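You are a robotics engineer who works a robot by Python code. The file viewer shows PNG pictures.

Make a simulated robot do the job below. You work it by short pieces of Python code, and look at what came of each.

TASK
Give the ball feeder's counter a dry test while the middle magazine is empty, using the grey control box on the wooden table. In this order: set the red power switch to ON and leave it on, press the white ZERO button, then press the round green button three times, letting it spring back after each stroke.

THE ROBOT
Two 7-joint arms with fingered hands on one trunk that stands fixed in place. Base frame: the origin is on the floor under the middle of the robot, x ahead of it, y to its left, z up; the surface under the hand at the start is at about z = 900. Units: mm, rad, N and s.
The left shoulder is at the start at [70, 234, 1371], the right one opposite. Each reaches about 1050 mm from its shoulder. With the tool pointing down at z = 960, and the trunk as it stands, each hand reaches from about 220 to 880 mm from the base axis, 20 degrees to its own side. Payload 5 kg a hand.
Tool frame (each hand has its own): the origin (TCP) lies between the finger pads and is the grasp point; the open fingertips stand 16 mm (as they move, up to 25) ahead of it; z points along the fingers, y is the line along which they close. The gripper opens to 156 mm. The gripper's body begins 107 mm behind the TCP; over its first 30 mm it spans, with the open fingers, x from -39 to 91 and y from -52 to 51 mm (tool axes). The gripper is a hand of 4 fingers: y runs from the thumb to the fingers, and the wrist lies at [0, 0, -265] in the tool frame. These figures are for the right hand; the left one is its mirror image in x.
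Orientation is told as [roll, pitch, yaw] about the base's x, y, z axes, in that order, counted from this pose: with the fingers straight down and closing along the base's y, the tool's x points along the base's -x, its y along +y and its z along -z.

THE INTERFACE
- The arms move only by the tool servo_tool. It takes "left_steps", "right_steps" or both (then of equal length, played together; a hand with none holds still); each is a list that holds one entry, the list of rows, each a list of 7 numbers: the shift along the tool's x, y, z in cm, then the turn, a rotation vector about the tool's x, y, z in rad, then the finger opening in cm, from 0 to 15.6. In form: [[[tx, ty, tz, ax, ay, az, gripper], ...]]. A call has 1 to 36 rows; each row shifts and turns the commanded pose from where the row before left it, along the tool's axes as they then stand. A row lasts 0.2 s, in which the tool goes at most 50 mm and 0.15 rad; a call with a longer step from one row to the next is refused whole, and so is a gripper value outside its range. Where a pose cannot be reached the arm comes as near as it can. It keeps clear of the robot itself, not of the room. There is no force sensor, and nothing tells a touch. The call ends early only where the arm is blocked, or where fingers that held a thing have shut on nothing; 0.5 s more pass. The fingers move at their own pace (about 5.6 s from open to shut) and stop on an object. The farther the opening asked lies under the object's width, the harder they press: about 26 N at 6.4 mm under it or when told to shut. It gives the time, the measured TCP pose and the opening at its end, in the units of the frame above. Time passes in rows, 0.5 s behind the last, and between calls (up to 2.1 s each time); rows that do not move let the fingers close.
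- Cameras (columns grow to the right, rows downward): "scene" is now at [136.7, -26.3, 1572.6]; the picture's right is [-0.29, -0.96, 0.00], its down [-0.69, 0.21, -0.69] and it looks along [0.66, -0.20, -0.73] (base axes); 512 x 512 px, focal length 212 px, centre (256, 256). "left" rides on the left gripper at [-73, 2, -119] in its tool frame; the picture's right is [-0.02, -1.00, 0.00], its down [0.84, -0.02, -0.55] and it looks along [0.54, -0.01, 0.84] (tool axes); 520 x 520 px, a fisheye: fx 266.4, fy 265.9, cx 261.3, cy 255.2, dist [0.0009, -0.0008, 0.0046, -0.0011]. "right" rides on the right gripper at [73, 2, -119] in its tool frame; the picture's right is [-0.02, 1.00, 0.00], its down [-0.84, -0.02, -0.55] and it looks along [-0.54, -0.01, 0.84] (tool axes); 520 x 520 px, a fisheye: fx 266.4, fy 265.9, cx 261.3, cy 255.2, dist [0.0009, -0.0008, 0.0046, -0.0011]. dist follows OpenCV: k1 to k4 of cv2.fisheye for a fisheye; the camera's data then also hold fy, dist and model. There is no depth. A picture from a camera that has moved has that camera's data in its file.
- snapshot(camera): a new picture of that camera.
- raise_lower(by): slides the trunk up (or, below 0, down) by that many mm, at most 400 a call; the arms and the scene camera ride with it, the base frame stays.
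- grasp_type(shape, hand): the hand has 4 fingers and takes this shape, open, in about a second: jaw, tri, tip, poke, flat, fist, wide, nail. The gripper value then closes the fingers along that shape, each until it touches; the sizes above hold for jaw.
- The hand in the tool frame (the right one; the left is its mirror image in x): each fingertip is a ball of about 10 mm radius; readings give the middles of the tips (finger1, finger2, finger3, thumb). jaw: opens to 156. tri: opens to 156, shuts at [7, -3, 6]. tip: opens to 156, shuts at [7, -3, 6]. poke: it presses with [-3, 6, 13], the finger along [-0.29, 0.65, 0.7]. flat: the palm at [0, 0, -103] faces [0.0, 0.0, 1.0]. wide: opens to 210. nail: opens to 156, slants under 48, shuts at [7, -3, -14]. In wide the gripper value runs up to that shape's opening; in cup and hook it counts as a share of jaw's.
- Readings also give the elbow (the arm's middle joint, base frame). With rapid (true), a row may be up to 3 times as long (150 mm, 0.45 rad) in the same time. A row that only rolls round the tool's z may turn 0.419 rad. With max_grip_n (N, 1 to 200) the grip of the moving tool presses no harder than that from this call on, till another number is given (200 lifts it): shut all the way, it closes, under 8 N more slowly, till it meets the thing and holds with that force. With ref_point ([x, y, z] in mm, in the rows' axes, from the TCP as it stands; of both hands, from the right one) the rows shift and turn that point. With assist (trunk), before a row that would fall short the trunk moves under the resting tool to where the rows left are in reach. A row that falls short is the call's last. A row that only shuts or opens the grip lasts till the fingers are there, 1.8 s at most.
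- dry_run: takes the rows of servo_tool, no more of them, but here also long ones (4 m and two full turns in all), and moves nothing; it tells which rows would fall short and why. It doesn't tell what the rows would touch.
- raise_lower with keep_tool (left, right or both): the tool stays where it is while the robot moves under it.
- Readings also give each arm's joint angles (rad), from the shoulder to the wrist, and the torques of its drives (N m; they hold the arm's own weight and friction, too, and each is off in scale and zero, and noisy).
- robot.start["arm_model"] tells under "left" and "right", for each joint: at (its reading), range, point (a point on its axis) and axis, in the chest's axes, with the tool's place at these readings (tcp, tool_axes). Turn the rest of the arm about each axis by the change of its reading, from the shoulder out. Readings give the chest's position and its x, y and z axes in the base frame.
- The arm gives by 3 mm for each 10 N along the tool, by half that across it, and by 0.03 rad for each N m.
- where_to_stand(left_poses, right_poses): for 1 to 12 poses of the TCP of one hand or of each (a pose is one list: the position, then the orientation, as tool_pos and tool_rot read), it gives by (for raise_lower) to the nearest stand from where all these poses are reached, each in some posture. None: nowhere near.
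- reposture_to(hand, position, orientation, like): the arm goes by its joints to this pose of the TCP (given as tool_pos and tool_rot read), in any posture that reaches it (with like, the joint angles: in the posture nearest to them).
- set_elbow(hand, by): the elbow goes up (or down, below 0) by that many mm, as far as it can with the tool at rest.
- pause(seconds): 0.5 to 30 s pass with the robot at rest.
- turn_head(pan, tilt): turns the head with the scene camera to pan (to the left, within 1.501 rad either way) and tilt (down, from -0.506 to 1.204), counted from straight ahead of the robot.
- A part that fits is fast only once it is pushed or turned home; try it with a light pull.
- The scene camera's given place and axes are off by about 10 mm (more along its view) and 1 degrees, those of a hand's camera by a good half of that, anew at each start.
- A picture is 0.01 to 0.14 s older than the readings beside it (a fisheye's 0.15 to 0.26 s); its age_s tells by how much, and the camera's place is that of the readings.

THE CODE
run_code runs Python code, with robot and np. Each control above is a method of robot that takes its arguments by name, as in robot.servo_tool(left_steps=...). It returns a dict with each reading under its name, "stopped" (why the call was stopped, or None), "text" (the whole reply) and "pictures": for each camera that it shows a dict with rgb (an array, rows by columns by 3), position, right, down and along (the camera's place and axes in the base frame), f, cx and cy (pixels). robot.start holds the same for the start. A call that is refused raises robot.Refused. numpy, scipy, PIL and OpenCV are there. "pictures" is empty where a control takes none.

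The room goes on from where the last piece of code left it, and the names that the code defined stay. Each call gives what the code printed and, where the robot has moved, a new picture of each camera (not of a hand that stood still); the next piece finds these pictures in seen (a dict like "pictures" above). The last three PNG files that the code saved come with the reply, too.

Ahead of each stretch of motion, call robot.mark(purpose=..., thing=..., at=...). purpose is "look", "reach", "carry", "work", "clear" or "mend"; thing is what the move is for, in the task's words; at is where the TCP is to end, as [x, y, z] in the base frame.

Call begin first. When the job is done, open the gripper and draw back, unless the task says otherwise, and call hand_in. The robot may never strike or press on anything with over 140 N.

Request:
begin()

```text
The code runs in /workdir/runs/start0.
time_s: 0.0
left_tool_pos: [680.2, 282.3, 1221.4]
left_tool_rot: [0.0, -0.002, -0.001]
left_grip_width: 155.7
left_shape: jaw
left_fingertips: [[-22.2, 88.1, 6.0], [21.6, 88.1, 5.8], [21.8, -87.8, 6.3], [-21.8, -88.1, 6.8]]
left_joint angles: [1.581, 0.867, -1.309, 1.295, -1.639, 1.831, -1.15]
left_joint torques: [26.28, 0.43, 11.93, 0.32, 1.45, 0.04, 0.24]
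left_elbow: [322.0, 480.9, 1382.0]
right_tool_pos: [457.6, -275.9, 1311.8]
right_tool_rot: [0.0, -0.001, -0.002]
right_grip_width: 155.8
right_shape: jaw
right_fingertips: [[22.2, 86.8, 6.2], [-22.4, 86.3, 6.1], [-22.4, -87.5, 6.2], [22.3, -86.7, 6.0]]
right_joint angles: [-0.03, 2.185, 0.283, 1.991, -0.916, 1.517, 2.075]
right_joint torques: [12.32, 10.44, 9.92, -6.86, 1.31, 0.28, 0.06]
right_elbow: [109.8, -513.6, 1580.2]
trunk travel left (down, up): [-756.0, 184.0]
chest position: [0.1, -0.4, 1370.6]
chest axes: [[1.0, 0.0002, -0.0002], [-0.0002, 1.0, 0.0], [0.0002, 0.0, 1.0]]
head pan, tilt: [-0.295, 0.813]
at 0 s; pictures: scene, right, left
```

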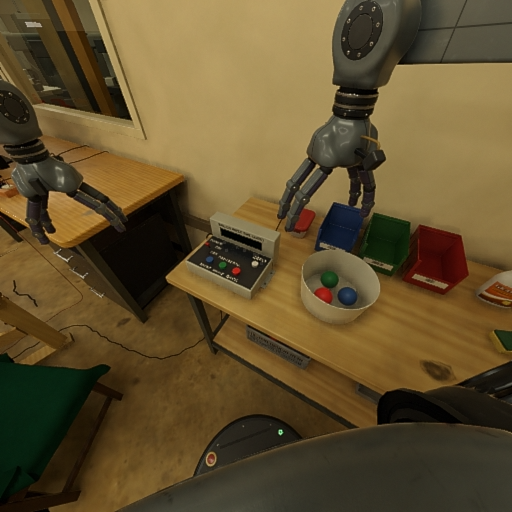

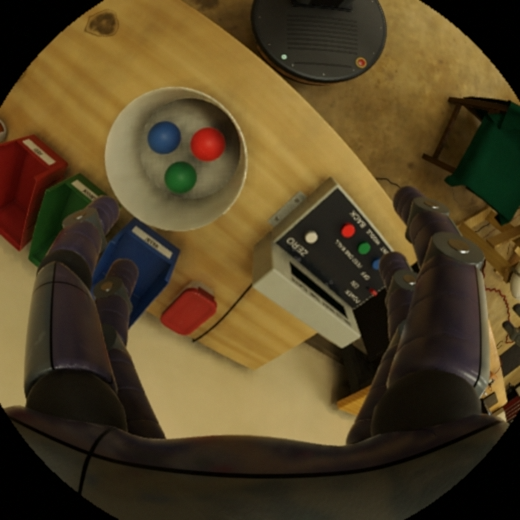

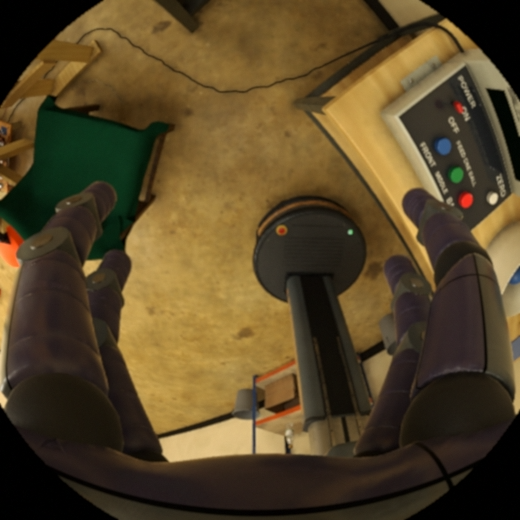

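```python
from PIL import Image
import cv2
P=robot.start['pictures']
for k,v in P.items():
    print(k,{a:b for a,b in v.items() if a!='rgb'})
def crop(p,box,s,name):
    im=Image.fromarray(p['rgb']).crop(box)
    im=im.resize((im.width*s,im.height*s),Image.BICUBIC); im.save(name)
crop(P['scene'],(170,195,300,315),8,'s.png')
crop(P['right'],(240,165,410,355),6,'r.png')
crop(P['left'],(370,40,520,250),6,'l.png')
print(robot.start['arm_model'])
print([k for k in robot.start])
```

```text
scene {'position': array([ 136.7,  -26.3, 1572.6]), 'right': array([-0.291 , -0.9567,  0.    ]), 'down': array([-0.695 ,  0.2114, -0.6872]), 'along': array([ 0.6575, -0.2   , -0.7264]), 'f': 211.6, 'cx': 256.0, 'cy': 256.0, 'age_s': 0.025}
right {'position': array([ 386.7, -272.1, 1429.9]), 'right': array([2.490e-02, 9.997e-01, 3.000e-04]), 'down': array([ 0.8382, -0.021 ,  0.545 ]), 'along': array([ 0.5448, -0.0133, -0.8385]), 'f': 266.4, 'cx': 261.3, 'cy': 255.2, 'fy': 265.9, 'dist': array([ 0.0009, -0.0008,  0.0046, -0.0011]), 'model': 'fisheye', 'age_s': 0.235}
left {'position': array([ 753.3,  283.9, 1342.4]), 'right': array([ 2.410e-02, -9.997e-01,  1.000e-04]), 'down': array([-0.8384, -0.0202,  0.5447]), 'along': array([-0.5445, -0.0132, -0.8387]), 'f': 266.4, 'cx': 261.3, 'cy': 255.2, 'fy': 265.9, 'dist': array([ 0.0009, -0.0008,  0.0046, -0.0011]), 'model': 'fisheye', 'age_s': 0.184}
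{'left': {'at': [1.5804, 0.86708, -1.309, 1.29451, -1.63921, 1.83137, -1.15104], 'range': [[-1.15192, 2.96706], [-0.40143, 2.56563], [-2.56563, 2.56563], [0.03491, 2.51327], [-2.86234, 2.86234], [-2.00713, 2.00713], [-3.00197, 3.00197]], 'point': [[69.8, 157.0, 0.1], [69.8, 233.6, 0.1], [138.0, 314.0, 0.8], [321.2, 481.0, 11.0], [454.4, 457.5, 43.7], [680.4, 282.5, 117.8], [680.4, 282.5, 62.8]], 'axis': [[0.0, -1.0, 0.0], [-0.0098, 0.0, 1.0], [-0.647, -0.7625, -0.0063], [0.2068, -0.1675, -0.9639], [-0.8826, 0.3933, -0.2577], [0.4071, 0.9134, -0.0004], [0.0, 0.0004, 1.0]], 'slides': [False, False, False, False, False, False, False], 'tcp': [680.4, 282.4, -146.8], 'tool_axes': [[-1.0, -0.0005, 0.0], [-0.0005, 1.0, -0.0004], [0.0, -0.0004, -1.0]]}, 'right': {'at': [-0.0295, 2.18533, 0.28222, 1.99194, -0.91717, 1.51617, 2.07432], 'range': [[-1.15192, 2.96706], [-0.40143, 2.56563], [-2.56563, 2.56563], [0.03491, 2.51327], [-2.86234, 2.86234], [-2.00713, 2.00713], [-3.00197, 3.00197]], 'point': [[69.8, -157.0, 0.1], [69.8, -233.6, 0.1], [71.6, -319.7, 60.9], [107.5, -515.4, 209.2], [239.3, -472.7, 221.8], [458.2, -275.1, 206.3], [458.3, -275.1, 151.3]], 'axis': [[0.0, -1.0, 0.0], [-0.9996, 0.0, 0.0294], [0.0169, -0.817, 0.5764], [-0.2553, 0.5538, 0.7925], [0.8753, 0.4806, -0.0539], [-0.4813, 0.8765, -0.0003], [0.0008, 0.0001, -1.0]], 'slides': [False, False, False, False, False, False, False], 'tcp': [458.4, -275.1, -58.3], 'tool_axes': [[-1.0, 0.0014, -0.0008], [0.0014, 1.0, 0.0001], [0.0008, 0.0001, -1.0]]}}
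['stopped', 'text', 'time_s', 'left_tool_pos', 'left_tool_rot', 'left_grip_width', 'left_shape', 'left_fingertips', 'left_joint angles', 'left_joint torques', 'left_elbow', 'right_tool_pos', 'right_tool_rot', 'right_grip_width', 'right_shape', 'right_fingertips', 'right_joint angles', 'right_joint torques', 'right_elbow', 'trunk travel left (down, up)', 'chest position', 'chest axes', 'head pan, tilt', 'pictures', 'arm_model']
at 0 s; pictures: s.png, r.png, l.png
```

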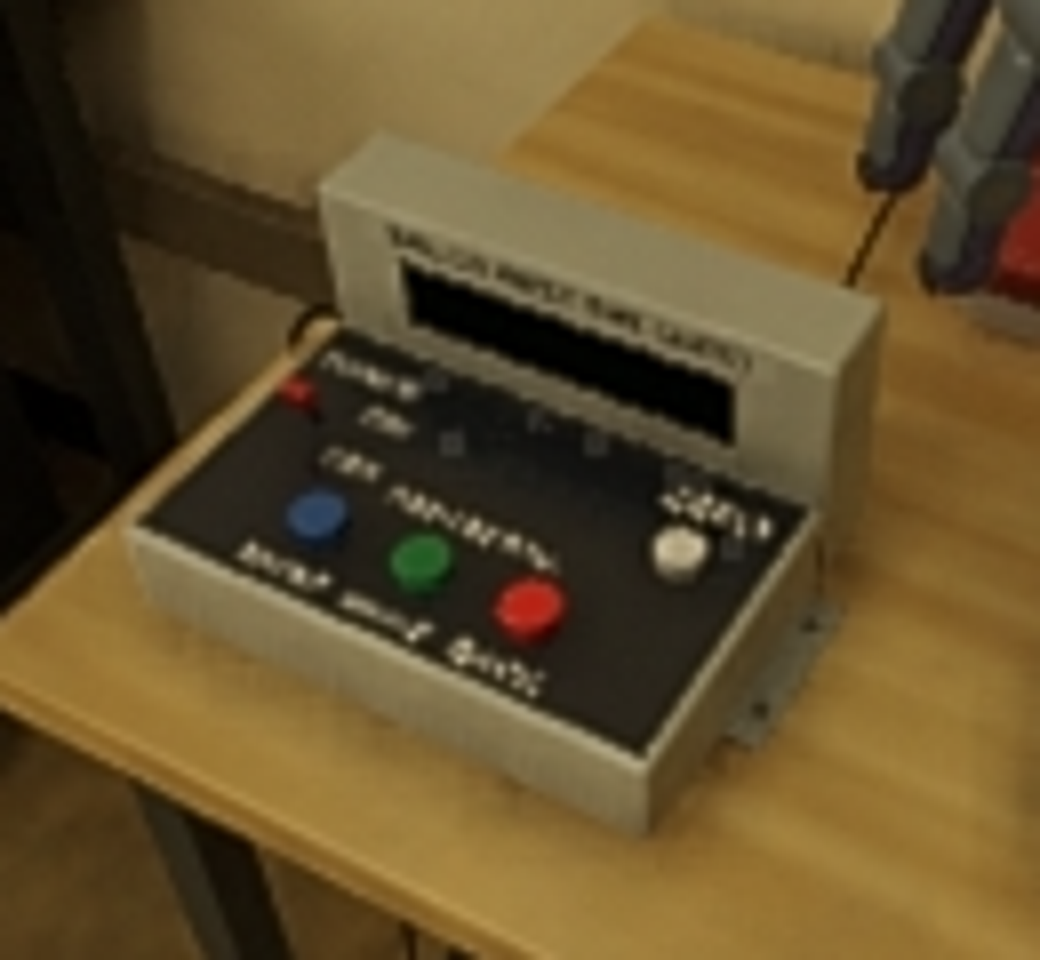

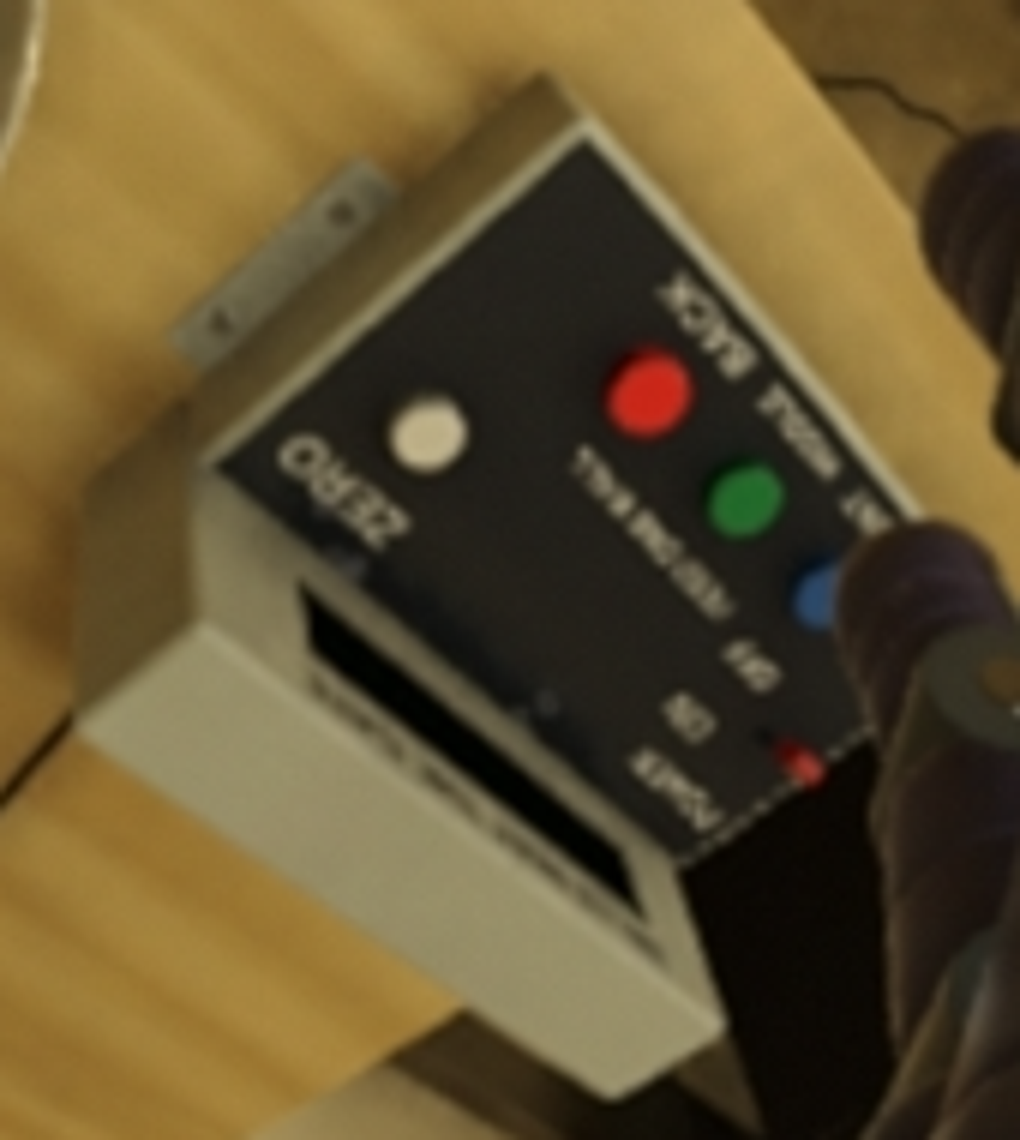

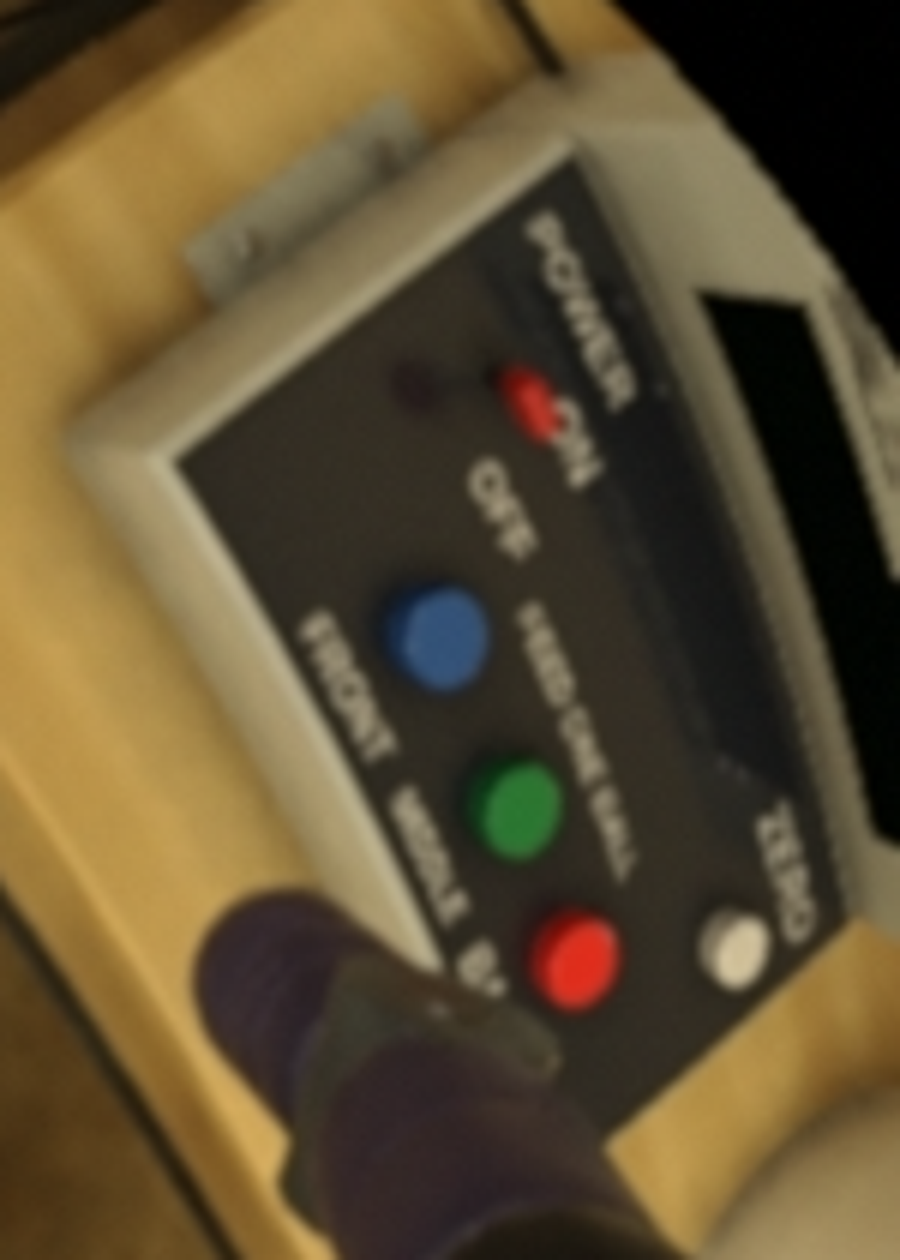

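```python
from scipy.spatial.transform import Rotation as Rot
from scipy.optimize import least_squares
np.set_printoptions(precision=2,suppress=True)
def ray(p,uv):
    x=(uv[0]-p['cx'])/p['f']; y=(uv[1]-p['cy'])/p.get('fy',p['f'])
    if p.get('model')=='fisheye':
        td=np.hypot(x,y); th=td; k=p['dist']
        for _ in range(20): th=td/(1+k[0]*th**2+k[1]*th**4+k[2]*th**6+k[3]*th**8)
        d=np.array([np.sin(th)*x/td,np.sin(th)*y/td,np.cos(th)])
    else: d=np.array([x,y,1.])
    w=d[0]*p['right']+d[1]*p['down']+d[2]*p['along']
    return np.array(p['position'],float),w/np.linalg.norm(w)
def proj(p,X):
    v=np.array(X,float)-p['position']; c=np.array([v@p['right'],v@p['down'],v@p['along']])
    if p.get('model')=='fisheye':
        r=np.hypot(c[0],c[1]); th=np.arctan2(r,c[2]); k=p['dist']
        td=th*(1+k[0]*th**2+k[1]*th**4+k[2]*th**6+k[3]*th**8)
        return np.array([p['cx']+p['f']*td*c[0]/r,p['cy']+p['fy']*td*c[1]/r])
    return np.array([p['cx']+p['f']*c[0]/c[2],p['cy']+p['f']*c[1]/c[2]])
def tri(rays):
    A=np.zeros((3,3));b=np.zeros(3)
    for o,d in rays:
        M=np.eye(3)-np.outer(d,d);A+=M;b+=M@o
    X=np.linalg.solve(A,b)
    return X,[np.linalg.norm(np.cross(X-o,d)) for o,d in rays]
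def S(u,v): return (170+u/8-.5,195+v/8-.5)
def R(u,v): return (240+u/6-.5,165+v/6-.5)
def L(u,v): return (370+u/6-.5,40+v/6-.5)
obs={
'green':dict(scene=S(421,559),right=R(746,501),left=L(519,810)),
'red':dict(scene=S(531,604),right=R(651,394),left=L(578,961)),
'blue':dict(scene=S(316,514),left=L(445,638)),
'white':dict(scene=S(680,548),right=R(428,435),left=L(739,952)),
'tip':dict(scene=S(294,388),right=R(811,773),left=L(543,422)),
'FL':dict(scene=S(136,524),left=L(173,461)),
'FR':dict(scene=S(642,754),right=R(586,135)),
'BR':dict(scene=S(812,510),right=R(214,464),left=L(850,918)),
'BL':dict(scene=S(340,326),right=R(682,866),left=L(577,152)),
'topFL':dict(scene=S(320,189),right=R(724,1026)),
'topFR':dict(scene=S(836,366),right=R(203,628)),
'topBR':dict(scene=S(884,303),right=R(74,724)),
'topBL':dict(scene=S(384,133),right=R(610,1102)),
'botFR':dict(scene=S(647,836),right=R(545,72)),
'scr1':dict(scene=S(761,710),right=R(342,212)),
'scr2':dict(scene=S(813,624),right=R(222,322)),
}
for k,o in obs.items():
    X,e=tri([ray(P[c],uv) for c,uv in o.items()]); print(k,X,np.array(e))
    if len(o)==3:
        X,e=tri([ray(P[c],o[c]) for c in('left','right')]); print('     LR',X,np.array(e))
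```

```text
green [681.19 -56.74 961.97] [2.85 3.   0.75]
     LR [680.34 -56.74 960.01] [1.44 1.44]
red [ 637.88 -100.26  961.98] [3.58 3.52 1.08]
     LR [ 636.73 -100.2   959.54] [1.58 1.58]
blue [726.49 -13.15 963.63] [0.77 0.77]
white [ 651.92 -177.46  962.2 ] [2.64 2.58 0.59]
     LR [ 651.05 -177.93  960.34] [1.03 1.03]
tip [790.81 -14.72 987.87] [2.32 2.27 0.76]
     LR [790.46 -13.96 986.79] [1.17 1.17]
FL [756.83  74.29 951.25] [1.81 1.81]
FR [ 545.52 -130.35  958.3 ] [3.16 3.16]
BR [ 669.48 -250.9   949.36] [1.59 2.9  1.45]
     LR [ 669.12 -250.81  948.36] [2.12 2.12]
BL [875.25 -44.59 952.3 ] [2.39 3.82 2.19]
     LR [875.04 -43.17 952.04] [2.82 2.82]
topFL [ 868.43  -50.44 1048.56] [1.68 1.68]
topFR [ 665.8  -256.98 1048.93] [1.36 1.36]
topBR [ 706.47 -297.05 1043.38] [1.62 1.62]
topBL [ 910.63  -90.19 1048.33] [0.34 0.34]
botFR [ 541.58 -130.04  899.11] [2.72 2.72]
scr1 [ 592.91 -201.39  901.77] [1.62 1.62]
scr2 [ 635.91 -243.82  901.57] [1.87 1.87]
at 0 s; pictures: none, as the robot has not moved
```

```python
R0=np.diag([-1.,1,-1])
def Rof(rpy): return Rot.from_euler('xyz',rpy).as_matrix()@R0
def rpyof(Rm): return Rot.from_matrix(Rm@R0.T).as_euler('xyz')
U=np.array([-1,-1,0])/2**.5; V=np.array([1,-1,0])/2**.5; Z=np.array([0,0,1.])
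for tilt in (0,15,25):
  for side in (-20,0,20):
    Rm=Rot.from_rotvec(U*np.radians(tilt)).as_matrix()@Rot.from_rotvec(V*np.radians(side)).as_matrix()@Rof([0,0,-np.pi/4])
    poses=[list(p)+list(rpyof(Rm)) for p in ([810,-35,995],[651,-177,965],[681,-57,965])]
    r=robot.where_to_stand(right_poses=poses)
    print(tilt,side,Rm[:,2],Rm@np.array([-.29,.65,.7]),r['text'])
```

```text
0 -20 [-0.24 -0.24 -0.94] [ 0.47  0.06 -0.88] by: None
0 0 [ 0.  0. -1.] [ 0.66  0.25 -0.7 ] by: None
0 20 [ 0.24  0.24 -0.94] [ 0.81  0.4  -0.44] by: 0.0
15 -20 [-0.07 -0.41 -0.91] [ 0.62 -0.1  -0.78] by: None
15 0 [ 0.18 -0.18 -0.97] [ 0.79  0.13 -0.6 ] by: 0.0
15 20 [ 0.41  0.07 -0.91] [ 0.88  0.32 -0.35] by: -100.0
25 -20 [ 0.04 -0.52 -0.85] [ 0.71 -0.19 -0.68] by: None
25 0 [ 0.3  -0.3  -0.91] [ 0.85  0.06 -0.51] by: -100.0
25 20 [ 0.52 -0.04 -0.85] [ 0.92  0.29 -0.27] by: -100.0
at 0 s; pictures: scene
```

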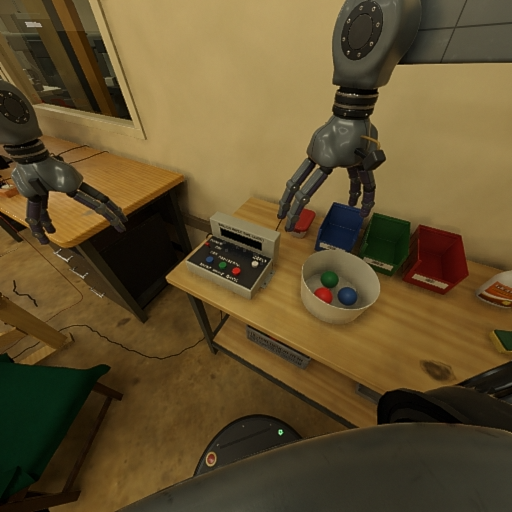

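```python
robot.mark(purpose="reach",thing="red power switch",at=[765,10,1000])
r=robot.grasp_type(shape='poke',hand='right')
print(r['text'])
```

```text
time_s: 1.6
left_tool_pos: [680.2, 282.2, 1221.4]
left_tool_rot: [0.0, -0.002, -0.001]
left_grip_width: 155.7
left_shape: jaw
left_fingertips: [[-22.2, 88.1, 6.0], [21.6, 88.1, 5.8], [21.8, -87.8, 6.3], [-21.8, -88.1, 6.8]]
left_joint angles: [1.581, 0.867, -1.309, 1.295, -1.639, 1.831, -1.15]
left_joint torques: [26.25, 0.51, 11.98, -0.03, 1.4, 0.07, 0.23]
left_elbow: [322.0, 480.9, 1382.0]
right_tool_pos: [457.5, -276.0, 1311.9]
right_tool_rot: [0.0, -0.001, -0.002]
right_grip_width: 0.0
right_shape: poke
right_fingertips: [[22.0, 14.1, -34.0], [-21.8, 10.5, -37.7], [-22.3, -9.2, -36.9], [1.1, -0.2, 4.6]]
right_joint angles: [-0.03, 2.185, 0.283, 1.991, -0.916, 1.517, 2.073]
right_joint torques: [12.29, 9.81, 9.91, -6.81, 1.32, 0.19, 0.07]
right_elbow: [109.8, -513.6, 1580.2]
trunk travel left (down, up): [-756.0, 184.0]
chest position: [0.1, -0.4, 1370.6]
chest axes: [[1.0, 0.0, -0.0001], [0.0, 1.0, 0.0], [0.0001, 0.0, 1.0]]
head pan, tilt: [-0.295, 0.813]
at 2 s; pictures: scene, right
```

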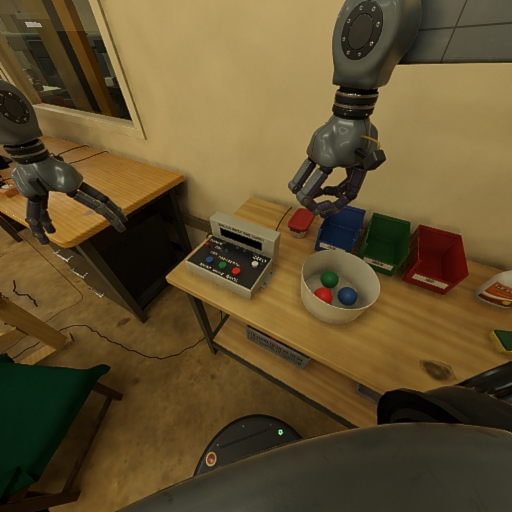

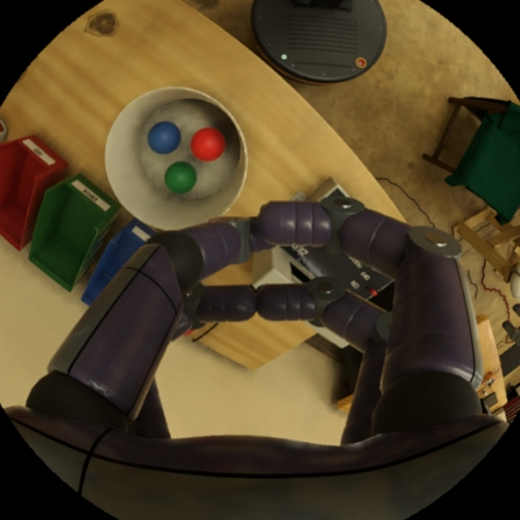

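```python
def snap(c,n=6):
    ims=[]
    for i in range(n):
        p=robot.snapshot(camera=c)['pictures'][c]; ims.append(p['rgb'].astype(float))
    p=dict(p); p['rgbf']=np.mean(ims,0); p['rgb']=p['rgbf'].round().astype(np.uint8); return p
def cropg(p,box,s,name,g=0.6,marks=()):
    a=p.get('rgbf',p['rgb'].astype(float))[box[1]:box[3],box[0]:box[2]]
    a=cv2.resize(a,None,fx=s,fy=s,interpolation=cv2.INTER_CUBIC)
    a=(255*(np.clip(a,0,255)/255)**g).astype(np.uint8).copy()
    for m in marks:
        q=(np.array(m)+.5-box[:2])*s
        cv2.drawMarker(a,(int(q[0]),int(q[1])),(0,255,255),cv2.MARKER_CROSS,12,1)
    Image.fromarray(a).save(name)
Q={c:snap(c) for c in('scene','left','right')}
cropg(Q['scene'],(275,110,395,230),8,'s.png')
cropg(Q['left'],(430,80,480,130),18,'l.png')
cropg(P['right'],(352,272,392,312),22,'r.png')
```

```text
at 2 s; pictures: s.png, l.png, r.png
```

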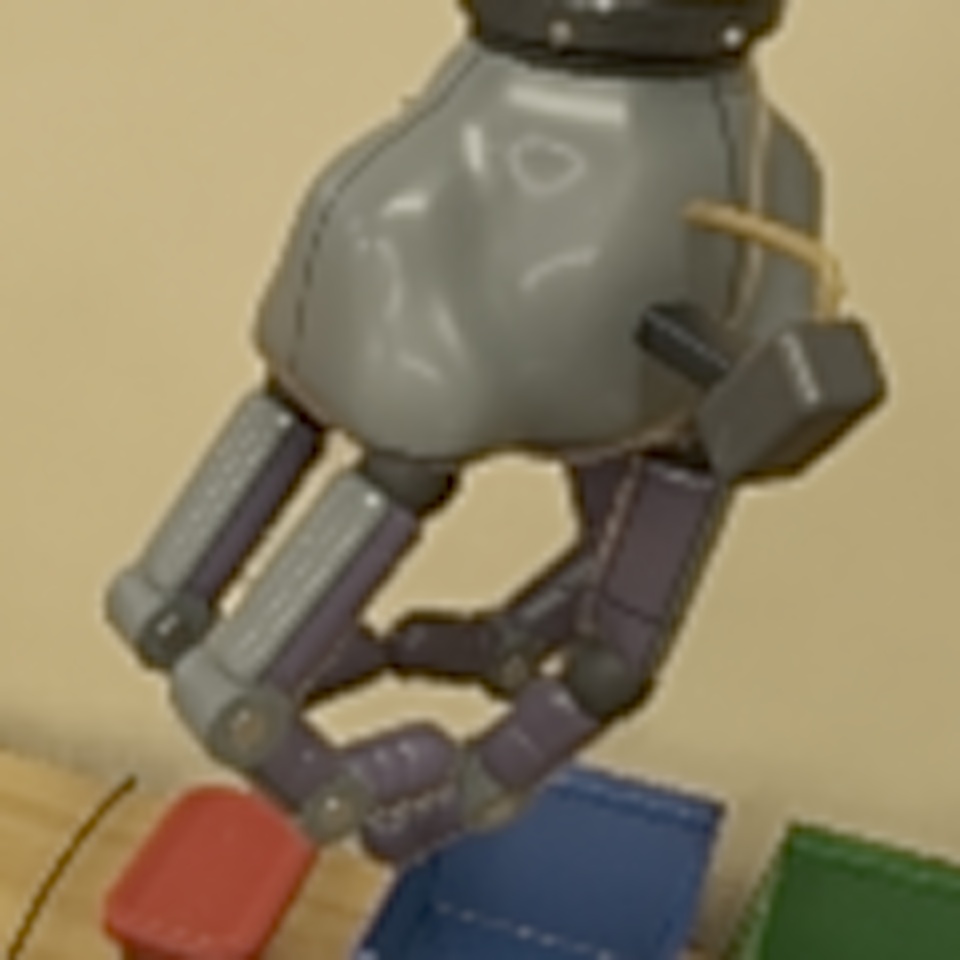

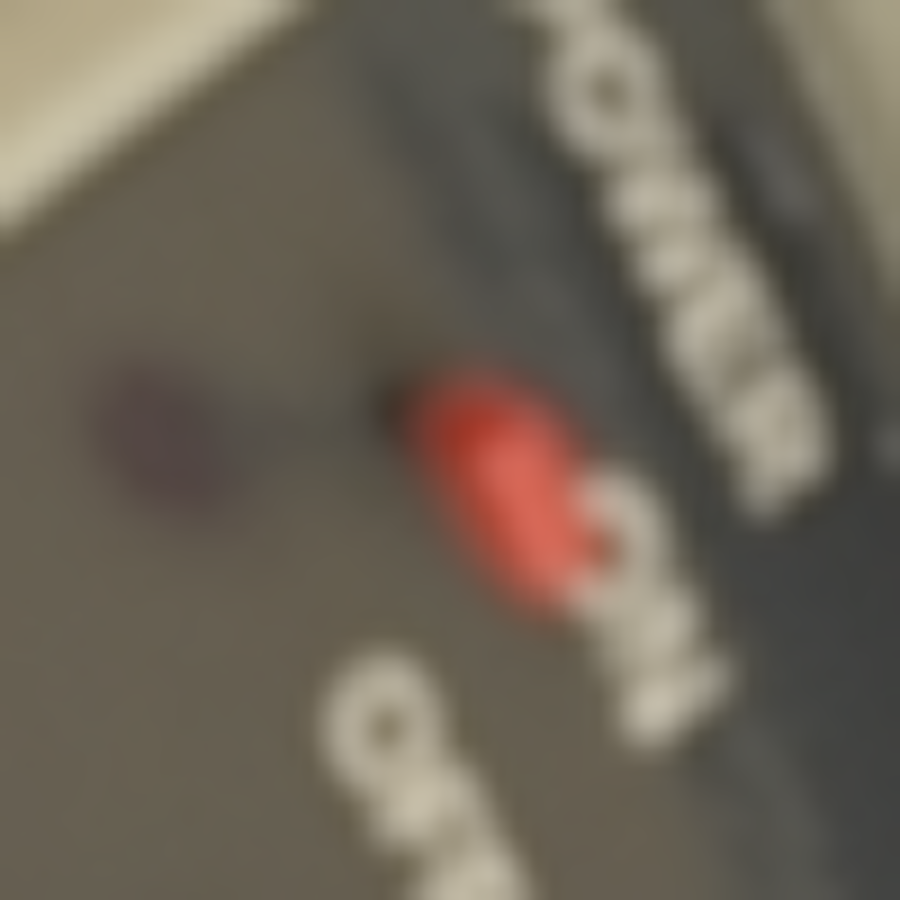

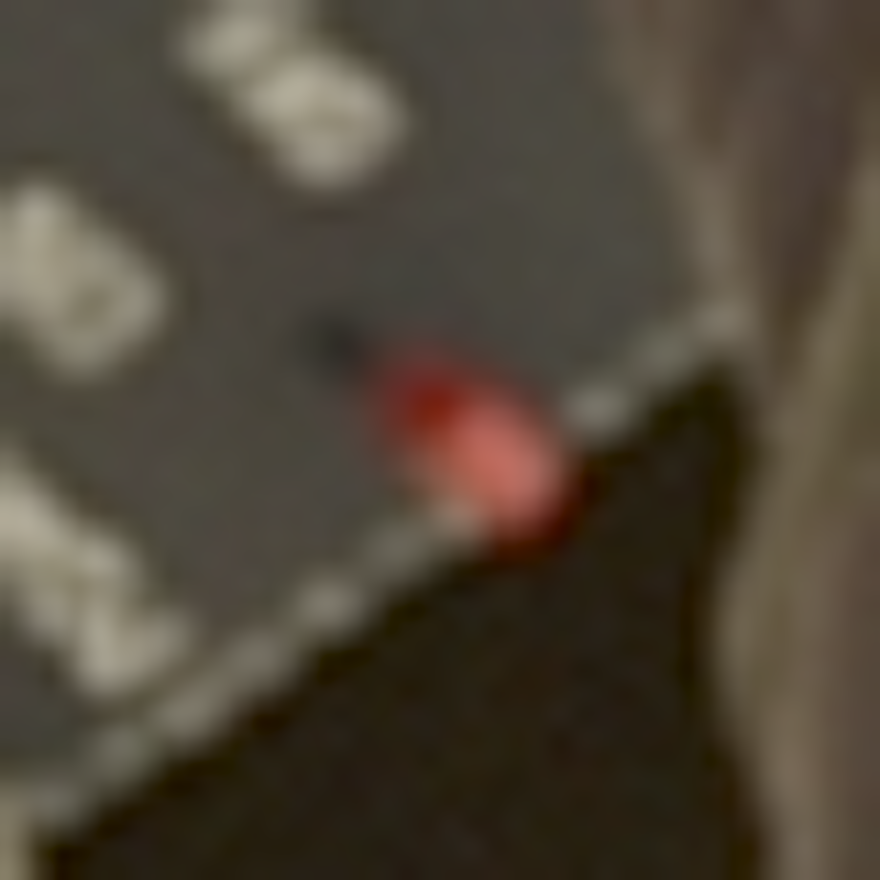

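```python
def L2(u,v): return (430+u/18-.5,80+v/18-.5)
def R2(u,v): return (352+u/22-.5,272+v/22-.5)
def onz(p,uv,z):
    o,d=ray(p,uv); return o+d*(z-o[2])/d[2]
O=np.array([756.,75,0])
def uvz(X): X=np.array(X)-O; return np.array([X@U,X@V,X[2]])
def W(u,v,z): return O+u*U+v*V+z*Z
X,e=tri([ray(Q['left'],L2(512,492)),ray(P['right'],R2(472,448)),ray(P['scene'],S(297,391))]);print('head',X,uvz(X),e)
for z in (951,):
    print('base L',uvz(onz(Q['left'],L2(375,410),z)),'base R',uvz(onz(P['right'],R2(335,345),z)),'S',uvz(onz(P['scene'],S(316,418),z)))
    print('ON',uvz(onz(P['left'],L(578,442),z)),'OFF',uvz(onz(P['left'],L(503,512),z)))
    print('ON',uvz(onz(P['right'],R(690,718),z)),'OFF',uvz(onz(P['right'],R(755,668),z)))
# mirror image of head
o,d=ray(Q['left'],L2(165,442)); o2=o.copy();o2[2]=2*951-o[2]; d2=d*[1,1,-1]
X,e=tri([ray(Q['left'],L2(512,492)),(o2,d2)]);print('mirror',uvz(X),e)
for k,o in obs.items():
    X,e=tri([ray(P[c],uv) for c,uv in o.items()]); print(k,uvz(X))
TIP=np.array([1.1,-0.2,4.6])
last=r
def cur(): return np.array(last['right_tool_pos'],float),Rof(last['right_tool_rot'])
def rows_from(p,Rm,poses,g=0):
    rows=[]
    for q,Rq in poses:
        rows.append([float(x) for x in list(Rm.T@(q-p)/10)+list(Rot.from_matrix(Rm.T@Rq).as_rotvec())+[g]]); p,Rm=q,Rq
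    return rows
Rw=Rot.from_rotvec(U*np.radians(18)).as_matrix()@Rof([0,0,-np.pi/4])
p0,Ra=cur()
goal=W(38,55,1030)-Rw@TIP
rv=Rot.from_matrix(Rw@Ra.T).as_rotvec()
n=18; poses=[]
ctrl=(p0+goal)/2+np.array([20,20,60])
for i in range(1,n+1):
    s=.5-.5*np.cos(np.pi*i/n)
    poses.append(((1-s)**2*p0+2*s*(1-s)*ctrl+s*s*goal,Rot.from_rotvec(rv*s).as_matrix()@Ra))
rows=rows_from(p0,Ra,poses)
print(goal,np.linalg.norm(np.array(rows)[:,:3],axis=1))
more=poses+[(W(*a)-Rw@TIP,Rw) for a in [(38,65,982),(38,110,982),(38,90,1020),(252,105,990),(252,105,963),(146,40,990),(146,40,963)]]
print(robot.dry_run(right_steps=[rows_from(p0,Ra,more)])['text'])
```

```text
head [794.72 -15.74 980.35] [ 36.78  91.54 980.35] [np.float64(1.0353986688717725), np.float64(3.829217448864816), np.float64(3.395382722152008)]
base L [ 35.37 100.83 951.  ] base R [ 37.03  98.13 951.  ] S [ 32.5  106.65 951.  ]
ON [ 69.   121.54 951.  ] OFF [ 71.04  84.82 951.  ]
ON [ 70.27 114.74 951.  ] OFF [ 70.92  80.91 951.  ]
mirror [ 36.89  93.1  978.32] [np.float64(0.135446526110971), np.float64(0.13544652611083755)]
green [146.06  40.26 961.97]
red [207.45  40.41 961.98]
blue [ 83.2   41.46 963.63]
white [252.11 104.92 962.2 ]
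tip [ 38.82  88.06 987.87]
FL [ -0.09   1.09 951.25]
FR [294.03  -3.62 958.3 ]
BR [291.63 169.27 949.36]
BL [  0.24 168.88 952.3 ]
topFL [   9.2   168.2  1048.56]
topFR [ 298.53  170.97 1048.93]
topBR [ 298.1   228.05 1043.38]
topBL [   7.47  226.15 1048.33]
botFR [296.6   -6.64 899.11]
scr1 [310.76  80.11 901.77]
scr2 [310.35 140.52 901.57]
[ 767.9     9.65 1034.71] [0.38 1.13 1.85 2.51 3.08 3.57 3.95 4.22 4.37 4.4  4.3  4.07 3.72 3.24
 2.65 1.97 1.21 0.41]
right hand would fall short: row 11, 12, 13, 14, 15, 16, 17, 18, 19, 20, 21, 22, 23, 24, 25 (row 11: joint 1, 2 at its end (1 is at the shoulder); short by 37.0 mm and 0.052 rad; another posture of the arm reaches the last pose; with assist the robot looks for a place from which the rows are in reach)
right fingertips at the last pose, as now bent (base frame): [[670.0, -23.0, 994.0], [696.0, -55.0, 1010.0], [682.0, -69.0, 1010.0], [682.0, -56.0, 963.0]]
at 2 s; pictures: scene
```

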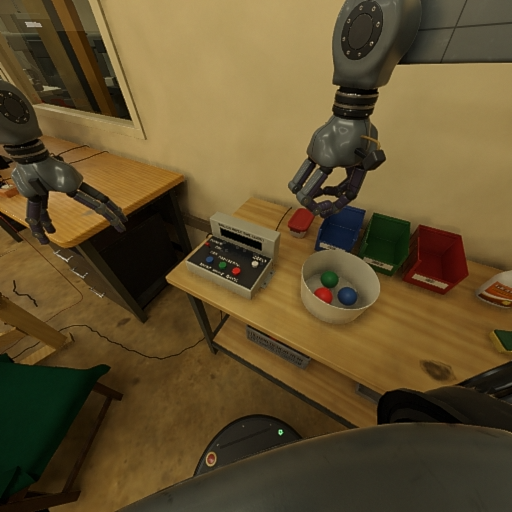

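```python
AM=robot.start['arm_model']['right']; chest=np.array([0.1,-0.4,1370.6])
def fk(q,AM=AM):
    Rm=np.eye(3); t=np.zeros(3); pts=[]
    for i in range(7):
        a=np.array(AM['axis'][i]);p=np.array(AM['point'][i])
        pts.append(Rm@p+t+chest)
        Ri=Rot.from_rotvec(a/np.linalg.norm(a)*(q[i]-AM['at'][i])).as_matrix()
        t=t+Rm@(p-Ri@p); Rm=Rm@Ri
    return Rm@np.array(AM['tcp'])+t+chest, Rm@np.array(AM['tool_axes']).T, pts
lo,hi=np.array(AM['range']).T
def ik(p,Rm,q0,w=1.0):
    def f(q):
        a,b,_=fk(q); return np.r_[a-p,300*Rot.from_matrix(b@Rm.T).as_rotvec(),w*(q-q0)]
    s=least_squares(f,np.clip(q0,lo+.06,hi-.06),bounds=(lo+.05,hi-.05)); return s.x,np.linalg.norm(s.fun[:6])
qc=np.array(last['right_joint angles'])
rng=np.random.default_rng(0); sols=[]
for i in range(40):
    q,e=ik(goal,Rw,rng.uniform(lo,hi),0.3)
    if e<.5: sols.append(q)
sols.sort(key=lambda q:np.abs(q-qc).sum())
for q in sols[:25]:
    path=np.array([fk(qc+(q-qc)*s)[0] for s in np.linspace(0,1,21)])
    d=(goal-p0)/np.linalg.norm(goal-p0)
    print(q,'elbow',fk(q)[2][3].round(),'dev',np.linalg.norm(np.cross(path-p0,d),axis=1).max().round(),'minz',path[:,2].min().round())
```

```text
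[ 1.07 -0.01 -0.73  0.95 -2.81  1.76  2.89] elbow [ 390. -208. 1223.] dev 306.0 minz 987.0
[ 1.07 -0.01 -0.73  0.95 -2.81  1.76  2.89] elbow [ 390. -208. 1223.] dev 306.0 minz 987.0
[ 1.07 -0.01 -0.73  0.95 -2.81  1.76  2.89] elbow [ 390. -208. 1223.] dev 306.0 minz 987.0
[ 0.83 -0.35 -0.11  1.1   2.7   1.8   2.54] elbow [ 334. -110. 1172.] dev 432.0 minz 1015.0
[ 0.86 -0.28 -0.55  1.   -0.07 -1.8  -0.23] elbow [ 340. -119. 1175.] dev 513.0 minz 1017.0
[ 0.87 -0.27 -0.57  1.01 -0.04 -1.81 -0.21] elbow [ 342. -123. 1175.] dev 512.0 minz 1017.0
[ 0.87 -0.25 -0.6   1.01 -0.   -1.81 -0.2 ] elbow [ 344. -128. 1176.] dev 510.0 minz 1017.0
[ 0.91 -0.17 -0.73  1.04  0.16 -1.82 -0.12] elbow [ 356. -152. 1181.] dev 500.0 minz 1019.0
[ 0.98 -0.08 -0.89  1.08  0.37 -1.81 -0.02] elbow [ 371. -181. 1194.] dev 487.0 minz 1023.0
[ 1.23  0.11 -1.34  1.16  0.88 -1.68  0.2 ] elbow [ 405. -239. 1261.] dev 449.0 minz 1028.0
[ 1.38  0.14 -1.55  1.19  1.09 -1.58  0.27] elbow [ 416. -251. 1303.] dev 427.0 minz 1030.0
[ 1.53  0.14 -1.76  1.2   1.3  -1.46  0.32] elbow [ 422. -251. 1350.] dev 403.0 minz 1030.0
[ 1.62  0.12 -1.89  1.21  1.42 -1.39  0.34] elbow [ 423. -245. 1376.] dev 390.0 minz 1028.0
at 2 s; pictures: none, as the robot has not moved
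```

```python
def cur(): return np.array(last['left_tool_pos'],float),Rof(last['left_tool_rot'])
TIP=np.array([-1.1,-0.2,4.6])
AL=robot.start['arm_model']['left']
for tilt in (15,20,25):
    Rw=Rot.from_rotvec(U*np.radians(tilt)).as_matrix()@Rof([0,0,-np.pi/4])
    p0,Ra=cur(); goal=W(38,50,1020)-Rw@TIP
    rv=Rot.from_matrix(Rw@Ra.T).as_rotvec(); n=12; poses=[]
    for i in range(1,n+1):
        s=.5-.5*np.cos(np.pi*i/n)
        poses.append((p0+(goal-p0)*s,Rot.from_rotvec(rv*s).as_matrix()@Ra))
    more=poses+[(W(*a)-Rw@TIP,Rw) for a in [(38,65,982),(38,110,982),(38,90,1020),(140,95,1020),(252,105,990),(252,105,963),(146,40,990),(146,40,963),(146,0,1100)]]
    print(tilt,robot.dry_run(left_steps=[rows_from(p0,Ra,more)])['text'])
```

```text
15 every row is in reach
left fingertips at the last pose, as now bent (base frame): [[730.0, 20.0, 1106.0], [700.0, 50.0, 1095.0], [576.0, -75.0, 1095.0], [606.0, -105.0, 1107.0]]
20 every row is in reach
left fingertips at the last pose, as now bent (base frame): [[730.0, 20.0, 1108.0], [701.0, 49.0, 1093.0], [576.0, -76.0, 1093.0], [606.0, -105.0, 1108.0]]
25 every row is in reach
left fingertips at the last pose, as now bent (base frame): [[730.0, 20.0, 1110.0], [701.0, 49.0, 1091.0], [577.0, -76.0, 1091.0], [605.0, -104.0, 1110.0]]
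at 2 s; pictures: scene
```

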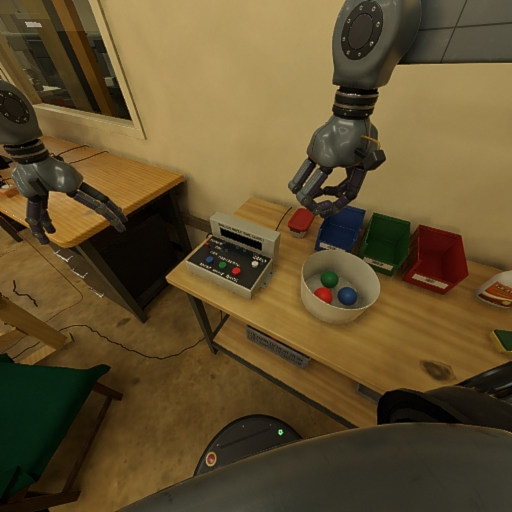

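```python
Rw=Rot.from_rotvec(U*np.radians(20)).as_matrix()@Rof([0,0,-np.pi/4])
robot.mark(purpose="mend",thing="right hand, opened again to free its camera's view of the control box",at=[457.5,-276,1311.9])
last=robot.grasp_type(shape='jaw',hand='right')
Q['right']=snap('right')
goal=W(37,52,1015)-Rw@TIP
robot.mark(purpose="reach",thing="red power switch",at=[float(x) for x in goal])
last=robot.grasp_type(shape='poke',hand='left')
print(last['left_fingertips'])
p0,Ra=cur(); rv=Rot.from_matrix(Rw@Ra.T).as_rotvec(); n=14; poses=[]
ctrl=(p0+goal)/2+np.array([0,-20,30])
for i in range(1,n+1):
    s=.5-.5*np.cos(np.pi*i/n)
    poses.append(((1-s)**2*p0+2*s*(1-s)*ctrl+s*s*goal,Rot.from_rotvec(rv*s).as_matrix()@Ra))
last=robot.servo_tool(left_steps=[rows_from(p0,Ra,poses)])
print(last['text'])
def tipnow():
    p,Rm=cur(); return p+Rm@np.array(last['left_fingertips'][3])
print(uvz(tipnow()))
```

```text
[[-22.3, 11.6, -35.4], [22.4, 10.0, -36.2], [22.0, -9.7, -36.9], [-0.9, -2.5, 5.4]]
time_s: 7.4
left_tool_pos: [764.8, 13.4, 1020.6]
left_tool_rot: [-0.002, -0.341, -0.781]
left_grip_width: 0.0
left_shape: poke
left_fingertips: [[-22.0, 12.7, -40.0], [21.7, 13.1, -39.4], [21.8, -12.4, -40.1], [-0.1, -0.2, 6.3]]
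left_joint angles: [1.299, 0.461, -1.367, 1.136, -1.778, 1.201, -1.709]
left_joint torques: [29.43, -0.52, 11.51, 2.29, 1.4, -0.55, 0.28]
left_elbow: [388.9, 363.2, 1287.9]
right_tool_pos: [457.8, -276.0, 1311.6]
right_tool_rot: [0.0, -0.001, -0.002]
right_grip_width: 154.8
right_shape: jaw
right_fingertips: [[22.9, 88.1, 6.4], [-22.3, 88.4, 6.2], [-21.6, -87.0, 5.7], [21.8, -87.5, 6.4]]
right_joint angles: [-0.031, 2.187, 0.283, 1.991, -0.916, 1.515, 2.073]
right_joint torques: [12.02, 9.71, 10.09, -7.01, 1.33, 0.27, 0.05]
right_elbow: [109.8, -513.6, 1580.2]
left joints allow a turn about the tool's z of: [1.222, -4.712]
trunk travel left (down, up): [-756.0, 184.0]
chest position: [0.1, -0.5, 1370.6]
chest axes: [[1.0, 0.0, -0.0002], [0.0, 1.0, 0.0001], [0.0002, -0.0001, 1.0]]
head pan, tilt: [-0.295, 0.813]
[  37.54   51.98 1014.7 ]
at 7 s; pictures: scene, right, left
```

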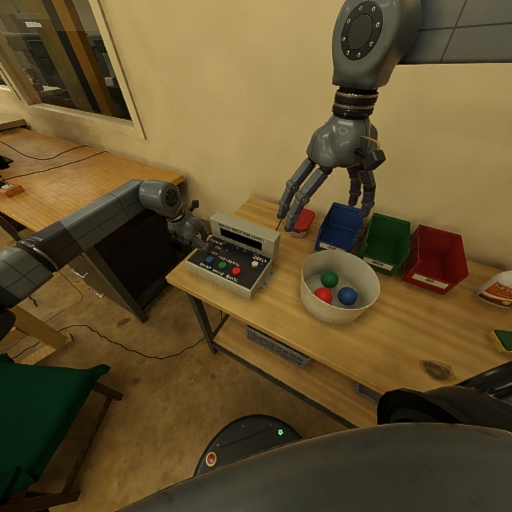

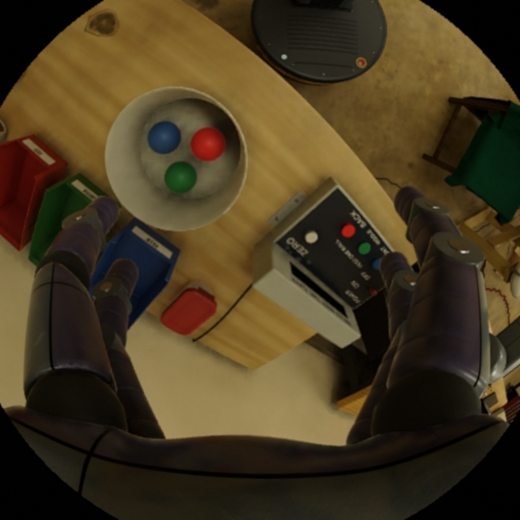

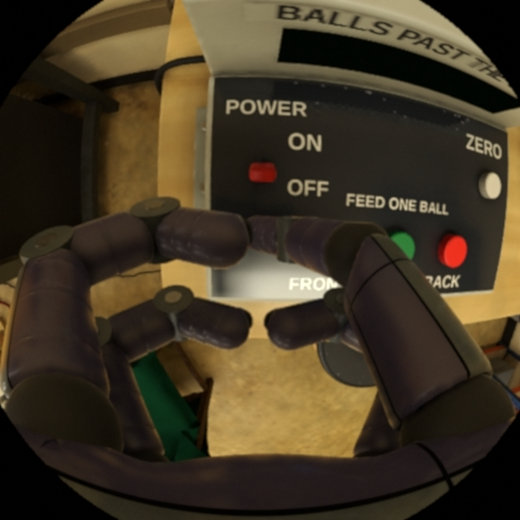

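```python
A={c:snap(c) for c in('scene','left','right')}
pts=[W(37,92,980),W(146,40.3,962),W(207.4,40.4,962),W(252,105,962),W(0,0,951),W(0,169,951),W(292,169,951),tipnow()]
cropg(A['left'],(190,60,350,310),5,'l.png',marks=[proj(A['left'],x) for x in pts])
cropg(A['left'],(360,90,520,310),5,'l2.png',marks=[proj(A['left'],x) for x in pts])
cropg(A['scene'],(160,195,290,315),8,'s.png',marks=[proj(A['scene'],x) for x in pts])
```

```text
at 7 s; pictures: l.png, l2.png, s.png
```

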